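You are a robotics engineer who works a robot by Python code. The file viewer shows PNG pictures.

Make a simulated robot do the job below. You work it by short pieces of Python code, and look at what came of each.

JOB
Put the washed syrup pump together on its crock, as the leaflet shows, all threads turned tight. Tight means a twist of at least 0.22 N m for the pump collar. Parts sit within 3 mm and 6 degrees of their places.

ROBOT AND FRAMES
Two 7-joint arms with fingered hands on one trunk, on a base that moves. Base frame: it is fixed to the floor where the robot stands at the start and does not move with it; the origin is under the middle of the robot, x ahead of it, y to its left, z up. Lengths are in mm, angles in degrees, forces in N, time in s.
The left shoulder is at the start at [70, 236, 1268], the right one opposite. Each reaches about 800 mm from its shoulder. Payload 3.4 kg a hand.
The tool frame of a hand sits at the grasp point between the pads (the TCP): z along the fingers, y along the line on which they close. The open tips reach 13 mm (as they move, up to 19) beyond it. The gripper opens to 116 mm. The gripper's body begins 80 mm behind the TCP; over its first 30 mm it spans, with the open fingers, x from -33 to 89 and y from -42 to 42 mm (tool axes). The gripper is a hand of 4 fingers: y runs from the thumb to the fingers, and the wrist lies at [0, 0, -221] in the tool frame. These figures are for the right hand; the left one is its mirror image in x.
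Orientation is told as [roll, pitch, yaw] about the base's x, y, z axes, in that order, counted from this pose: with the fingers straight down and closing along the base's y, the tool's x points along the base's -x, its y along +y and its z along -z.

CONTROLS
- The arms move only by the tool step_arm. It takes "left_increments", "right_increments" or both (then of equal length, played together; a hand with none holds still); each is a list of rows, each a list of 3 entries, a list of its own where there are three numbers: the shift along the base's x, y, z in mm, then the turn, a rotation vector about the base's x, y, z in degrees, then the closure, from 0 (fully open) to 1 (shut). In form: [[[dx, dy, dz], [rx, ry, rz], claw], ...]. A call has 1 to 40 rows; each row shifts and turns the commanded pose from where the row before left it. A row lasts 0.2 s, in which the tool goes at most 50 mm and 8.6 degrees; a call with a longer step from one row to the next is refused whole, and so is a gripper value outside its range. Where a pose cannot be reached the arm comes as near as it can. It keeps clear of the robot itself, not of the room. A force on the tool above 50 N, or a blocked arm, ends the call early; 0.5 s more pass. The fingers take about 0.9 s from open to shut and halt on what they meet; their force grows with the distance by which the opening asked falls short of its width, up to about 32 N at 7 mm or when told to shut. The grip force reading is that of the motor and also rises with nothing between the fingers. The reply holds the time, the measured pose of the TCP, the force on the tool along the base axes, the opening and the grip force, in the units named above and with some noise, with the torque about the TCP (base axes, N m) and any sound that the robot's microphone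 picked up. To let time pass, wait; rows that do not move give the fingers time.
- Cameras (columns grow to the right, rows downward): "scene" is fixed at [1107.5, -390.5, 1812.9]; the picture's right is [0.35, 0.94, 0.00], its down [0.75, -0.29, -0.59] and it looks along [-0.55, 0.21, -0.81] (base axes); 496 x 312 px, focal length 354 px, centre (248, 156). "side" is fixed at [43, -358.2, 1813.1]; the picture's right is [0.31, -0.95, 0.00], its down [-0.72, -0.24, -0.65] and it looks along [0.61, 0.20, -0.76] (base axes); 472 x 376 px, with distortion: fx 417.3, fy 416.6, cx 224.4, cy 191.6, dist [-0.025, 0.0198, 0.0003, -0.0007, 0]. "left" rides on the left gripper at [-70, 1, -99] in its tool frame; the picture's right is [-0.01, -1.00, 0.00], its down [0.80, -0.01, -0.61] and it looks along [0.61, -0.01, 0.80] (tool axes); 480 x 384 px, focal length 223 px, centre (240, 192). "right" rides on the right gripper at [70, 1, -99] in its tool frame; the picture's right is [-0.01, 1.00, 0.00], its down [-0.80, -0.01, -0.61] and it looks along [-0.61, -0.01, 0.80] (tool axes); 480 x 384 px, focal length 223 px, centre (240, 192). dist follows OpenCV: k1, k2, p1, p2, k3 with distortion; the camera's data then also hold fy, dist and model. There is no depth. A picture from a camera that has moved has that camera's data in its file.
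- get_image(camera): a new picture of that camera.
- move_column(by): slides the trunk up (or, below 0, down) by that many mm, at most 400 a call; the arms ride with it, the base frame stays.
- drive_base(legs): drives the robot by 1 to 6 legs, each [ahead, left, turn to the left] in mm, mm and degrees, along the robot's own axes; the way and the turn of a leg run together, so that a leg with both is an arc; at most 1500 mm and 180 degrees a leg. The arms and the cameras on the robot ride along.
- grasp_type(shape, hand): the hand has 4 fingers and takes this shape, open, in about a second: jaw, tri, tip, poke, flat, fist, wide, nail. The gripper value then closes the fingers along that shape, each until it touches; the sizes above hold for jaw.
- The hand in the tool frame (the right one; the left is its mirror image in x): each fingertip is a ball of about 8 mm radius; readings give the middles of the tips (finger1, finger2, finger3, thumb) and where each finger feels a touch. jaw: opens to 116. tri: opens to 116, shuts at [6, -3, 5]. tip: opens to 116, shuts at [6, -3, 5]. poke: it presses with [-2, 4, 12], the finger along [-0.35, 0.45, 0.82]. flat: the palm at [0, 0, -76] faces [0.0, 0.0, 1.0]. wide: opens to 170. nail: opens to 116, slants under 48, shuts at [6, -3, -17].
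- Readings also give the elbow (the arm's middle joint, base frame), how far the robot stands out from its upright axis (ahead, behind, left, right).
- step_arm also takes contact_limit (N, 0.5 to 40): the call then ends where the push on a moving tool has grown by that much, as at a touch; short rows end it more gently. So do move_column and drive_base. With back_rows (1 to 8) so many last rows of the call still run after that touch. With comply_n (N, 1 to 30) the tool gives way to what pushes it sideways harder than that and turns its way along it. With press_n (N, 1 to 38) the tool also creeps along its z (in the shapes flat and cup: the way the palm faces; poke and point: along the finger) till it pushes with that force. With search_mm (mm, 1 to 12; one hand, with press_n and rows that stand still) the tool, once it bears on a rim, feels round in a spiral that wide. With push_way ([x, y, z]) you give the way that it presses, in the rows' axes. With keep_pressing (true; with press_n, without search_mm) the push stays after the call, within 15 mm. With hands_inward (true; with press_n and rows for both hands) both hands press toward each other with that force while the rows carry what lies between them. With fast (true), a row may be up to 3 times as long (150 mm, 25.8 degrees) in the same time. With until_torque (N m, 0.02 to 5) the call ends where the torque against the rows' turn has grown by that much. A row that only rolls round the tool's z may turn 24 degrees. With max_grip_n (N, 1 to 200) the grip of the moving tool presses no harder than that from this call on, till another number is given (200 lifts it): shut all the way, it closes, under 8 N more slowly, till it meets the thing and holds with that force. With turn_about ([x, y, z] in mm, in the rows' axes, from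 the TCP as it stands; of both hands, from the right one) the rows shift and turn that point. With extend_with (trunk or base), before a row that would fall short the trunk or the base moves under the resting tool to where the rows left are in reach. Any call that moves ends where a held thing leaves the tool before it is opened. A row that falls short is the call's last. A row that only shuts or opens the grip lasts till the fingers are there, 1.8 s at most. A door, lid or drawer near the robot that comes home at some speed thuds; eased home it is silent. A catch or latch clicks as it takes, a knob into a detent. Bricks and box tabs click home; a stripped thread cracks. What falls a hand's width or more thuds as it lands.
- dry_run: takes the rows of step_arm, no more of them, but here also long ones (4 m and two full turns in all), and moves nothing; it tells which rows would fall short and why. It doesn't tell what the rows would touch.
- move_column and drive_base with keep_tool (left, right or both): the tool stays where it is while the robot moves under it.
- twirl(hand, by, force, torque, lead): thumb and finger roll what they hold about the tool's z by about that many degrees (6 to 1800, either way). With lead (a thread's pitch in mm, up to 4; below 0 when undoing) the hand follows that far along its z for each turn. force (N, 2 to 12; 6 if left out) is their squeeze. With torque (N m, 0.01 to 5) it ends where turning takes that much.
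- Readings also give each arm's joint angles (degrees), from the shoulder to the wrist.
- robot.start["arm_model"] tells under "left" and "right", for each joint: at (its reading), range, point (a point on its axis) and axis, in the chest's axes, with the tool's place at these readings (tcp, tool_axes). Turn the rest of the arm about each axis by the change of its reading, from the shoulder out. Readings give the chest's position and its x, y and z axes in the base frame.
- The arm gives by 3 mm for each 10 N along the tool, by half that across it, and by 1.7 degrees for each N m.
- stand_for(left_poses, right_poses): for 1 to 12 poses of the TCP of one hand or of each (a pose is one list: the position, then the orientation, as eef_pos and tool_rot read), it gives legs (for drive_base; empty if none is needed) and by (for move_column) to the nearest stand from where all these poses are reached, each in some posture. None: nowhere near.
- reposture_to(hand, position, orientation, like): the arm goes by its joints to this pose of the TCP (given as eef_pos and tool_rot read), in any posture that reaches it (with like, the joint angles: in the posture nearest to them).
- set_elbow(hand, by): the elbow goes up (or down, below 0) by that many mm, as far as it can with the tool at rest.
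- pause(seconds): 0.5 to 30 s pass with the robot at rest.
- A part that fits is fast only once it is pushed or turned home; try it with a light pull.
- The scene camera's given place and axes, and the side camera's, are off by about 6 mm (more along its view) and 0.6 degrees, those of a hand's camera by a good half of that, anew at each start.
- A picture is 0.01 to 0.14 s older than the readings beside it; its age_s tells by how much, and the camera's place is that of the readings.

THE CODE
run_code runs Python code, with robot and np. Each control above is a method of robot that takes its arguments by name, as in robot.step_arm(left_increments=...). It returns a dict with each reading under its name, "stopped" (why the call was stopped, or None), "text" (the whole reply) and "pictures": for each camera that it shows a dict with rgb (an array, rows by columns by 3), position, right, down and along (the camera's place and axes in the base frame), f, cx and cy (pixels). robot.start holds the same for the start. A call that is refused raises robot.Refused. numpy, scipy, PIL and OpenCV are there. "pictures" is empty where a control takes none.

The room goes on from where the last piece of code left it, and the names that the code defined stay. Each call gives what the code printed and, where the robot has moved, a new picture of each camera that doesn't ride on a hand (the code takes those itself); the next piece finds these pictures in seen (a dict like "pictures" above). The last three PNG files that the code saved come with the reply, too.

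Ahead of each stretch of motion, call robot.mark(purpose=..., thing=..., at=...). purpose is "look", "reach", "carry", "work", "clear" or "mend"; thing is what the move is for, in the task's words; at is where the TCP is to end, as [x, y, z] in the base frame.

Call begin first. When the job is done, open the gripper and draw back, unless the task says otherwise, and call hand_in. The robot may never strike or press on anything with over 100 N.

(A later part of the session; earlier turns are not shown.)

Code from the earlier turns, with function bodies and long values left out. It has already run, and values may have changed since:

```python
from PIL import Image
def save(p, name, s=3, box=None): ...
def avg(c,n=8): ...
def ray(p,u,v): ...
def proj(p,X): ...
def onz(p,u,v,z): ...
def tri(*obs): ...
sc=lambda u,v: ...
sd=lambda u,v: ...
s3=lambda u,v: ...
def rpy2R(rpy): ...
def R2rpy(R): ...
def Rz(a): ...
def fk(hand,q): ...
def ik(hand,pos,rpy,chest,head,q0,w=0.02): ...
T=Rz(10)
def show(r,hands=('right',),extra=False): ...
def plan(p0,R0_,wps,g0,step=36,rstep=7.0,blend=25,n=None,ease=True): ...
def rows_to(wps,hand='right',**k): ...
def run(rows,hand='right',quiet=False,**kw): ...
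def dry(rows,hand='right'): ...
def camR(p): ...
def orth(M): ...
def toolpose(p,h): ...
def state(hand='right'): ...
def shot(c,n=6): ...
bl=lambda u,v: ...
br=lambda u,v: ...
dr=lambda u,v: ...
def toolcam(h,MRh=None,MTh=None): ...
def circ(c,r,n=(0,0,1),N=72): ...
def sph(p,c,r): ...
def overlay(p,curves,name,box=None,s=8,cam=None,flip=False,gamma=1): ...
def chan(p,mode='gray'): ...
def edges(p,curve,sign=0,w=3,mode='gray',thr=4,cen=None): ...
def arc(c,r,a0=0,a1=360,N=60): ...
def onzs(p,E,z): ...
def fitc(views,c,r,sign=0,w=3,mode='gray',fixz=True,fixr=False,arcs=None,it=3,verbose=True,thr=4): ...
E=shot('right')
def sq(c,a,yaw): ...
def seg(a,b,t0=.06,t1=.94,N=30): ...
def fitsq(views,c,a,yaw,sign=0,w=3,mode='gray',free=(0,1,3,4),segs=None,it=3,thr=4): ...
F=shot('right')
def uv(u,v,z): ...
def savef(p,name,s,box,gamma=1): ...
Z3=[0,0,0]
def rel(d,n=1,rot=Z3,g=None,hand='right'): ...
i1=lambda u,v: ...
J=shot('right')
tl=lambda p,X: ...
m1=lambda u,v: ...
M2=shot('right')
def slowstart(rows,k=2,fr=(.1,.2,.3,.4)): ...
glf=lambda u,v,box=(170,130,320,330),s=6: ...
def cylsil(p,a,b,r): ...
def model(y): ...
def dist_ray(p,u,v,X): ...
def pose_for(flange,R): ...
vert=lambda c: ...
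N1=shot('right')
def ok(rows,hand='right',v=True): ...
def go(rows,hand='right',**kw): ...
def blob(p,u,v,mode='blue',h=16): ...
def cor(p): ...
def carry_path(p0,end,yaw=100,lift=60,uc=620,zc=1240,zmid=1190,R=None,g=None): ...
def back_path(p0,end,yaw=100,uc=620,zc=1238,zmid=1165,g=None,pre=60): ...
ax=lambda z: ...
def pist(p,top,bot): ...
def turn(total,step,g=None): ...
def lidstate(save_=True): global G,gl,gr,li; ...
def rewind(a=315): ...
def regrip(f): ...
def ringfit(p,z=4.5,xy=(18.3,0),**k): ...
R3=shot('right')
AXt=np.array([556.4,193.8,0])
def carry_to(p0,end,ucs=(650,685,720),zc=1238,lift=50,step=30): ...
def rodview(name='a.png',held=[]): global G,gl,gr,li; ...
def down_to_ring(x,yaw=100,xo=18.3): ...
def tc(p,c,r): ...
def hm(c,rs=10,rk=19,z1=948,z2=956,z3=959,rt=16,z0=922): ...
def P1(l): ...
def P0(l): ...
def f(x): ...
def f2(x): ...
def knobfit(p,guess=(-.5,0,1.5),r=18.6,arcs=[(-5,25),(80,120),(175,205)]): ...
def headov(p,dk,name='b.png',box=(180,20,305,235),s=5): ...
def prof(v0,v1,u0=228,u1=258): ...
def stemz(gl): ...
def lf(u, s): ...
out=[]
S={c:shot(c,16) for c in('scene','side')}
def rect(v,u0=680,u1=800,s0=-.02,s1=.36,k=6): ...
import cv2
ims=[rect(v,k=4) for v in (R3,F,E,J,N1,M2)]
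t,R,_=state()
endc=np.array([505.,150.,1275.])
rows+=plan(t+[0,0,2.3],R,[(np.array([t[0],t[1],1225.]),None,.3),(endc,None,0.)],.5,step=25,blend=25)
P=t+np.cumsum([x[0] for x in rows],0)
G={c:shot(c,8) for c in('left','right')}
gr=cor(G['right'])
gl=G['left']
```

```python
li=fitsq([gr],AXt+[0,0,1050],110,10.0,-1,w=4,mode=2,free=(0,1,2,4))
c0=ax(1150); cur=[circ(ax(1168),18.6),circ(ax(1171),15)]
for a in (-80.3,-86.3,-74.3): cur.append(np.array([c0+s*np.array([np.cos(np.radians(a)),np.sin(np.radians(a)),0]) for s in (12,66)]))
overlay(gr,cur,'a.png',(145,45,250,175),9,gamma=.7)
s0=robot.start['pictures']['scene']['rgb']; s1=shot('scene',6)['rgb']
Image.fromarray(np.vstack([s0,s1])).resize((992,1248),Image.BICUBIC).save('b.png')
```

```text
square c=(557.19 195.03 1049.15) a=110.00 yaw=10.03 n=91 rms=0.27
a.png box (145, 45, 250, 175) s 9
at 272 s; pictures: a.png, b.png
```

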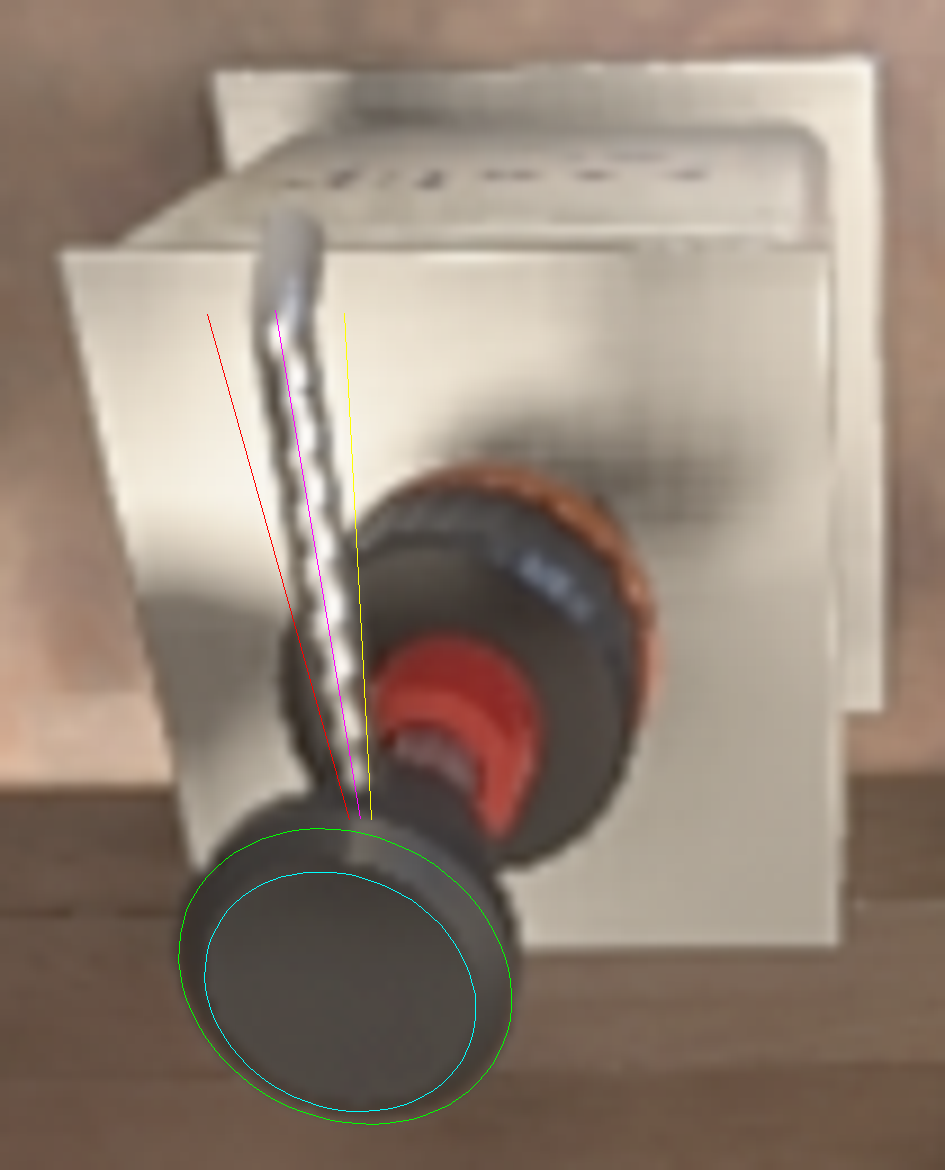

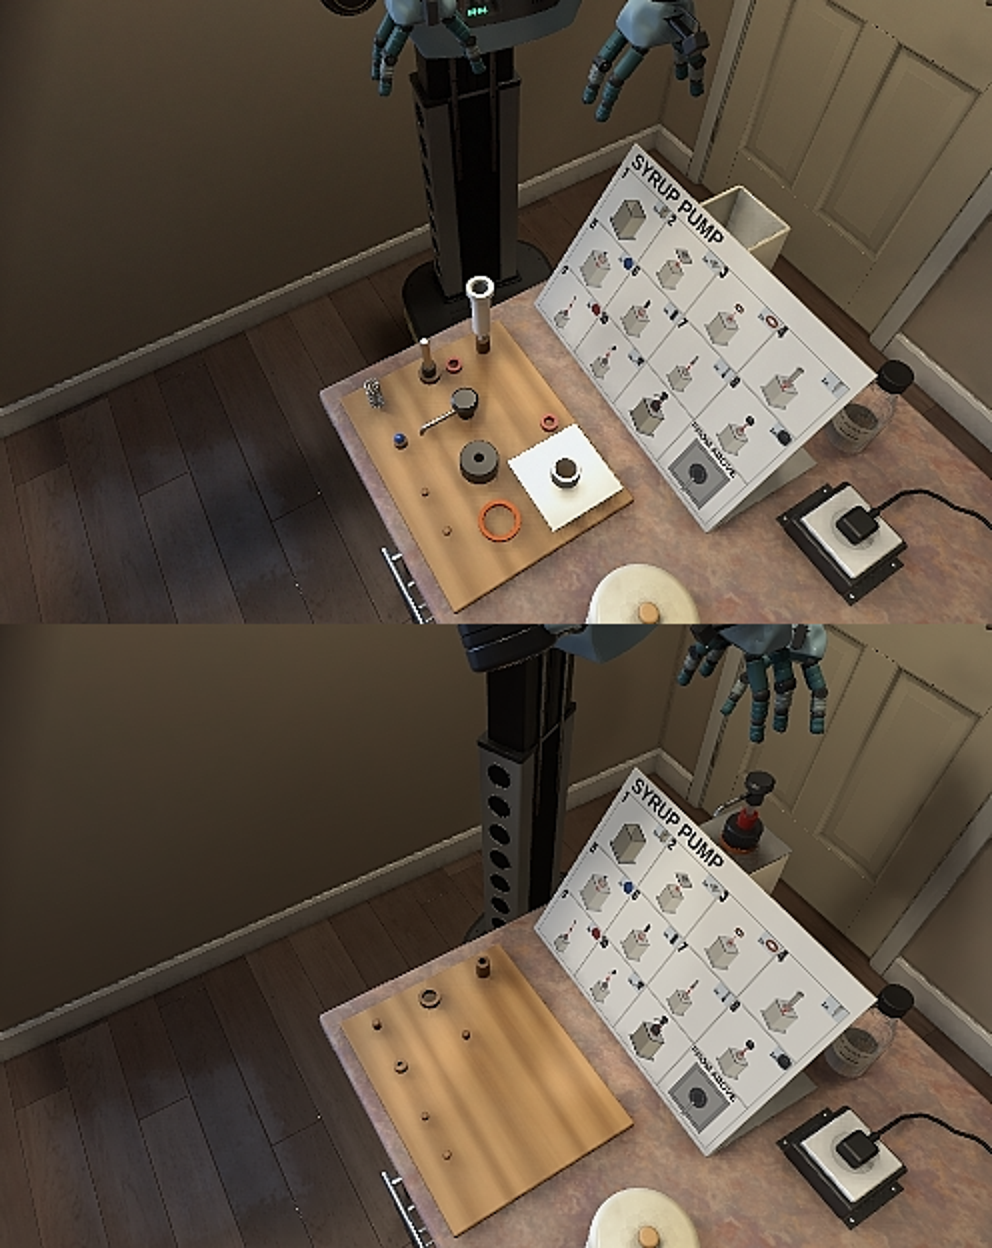

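Request:
hand_in()

```text
Handed in.
```

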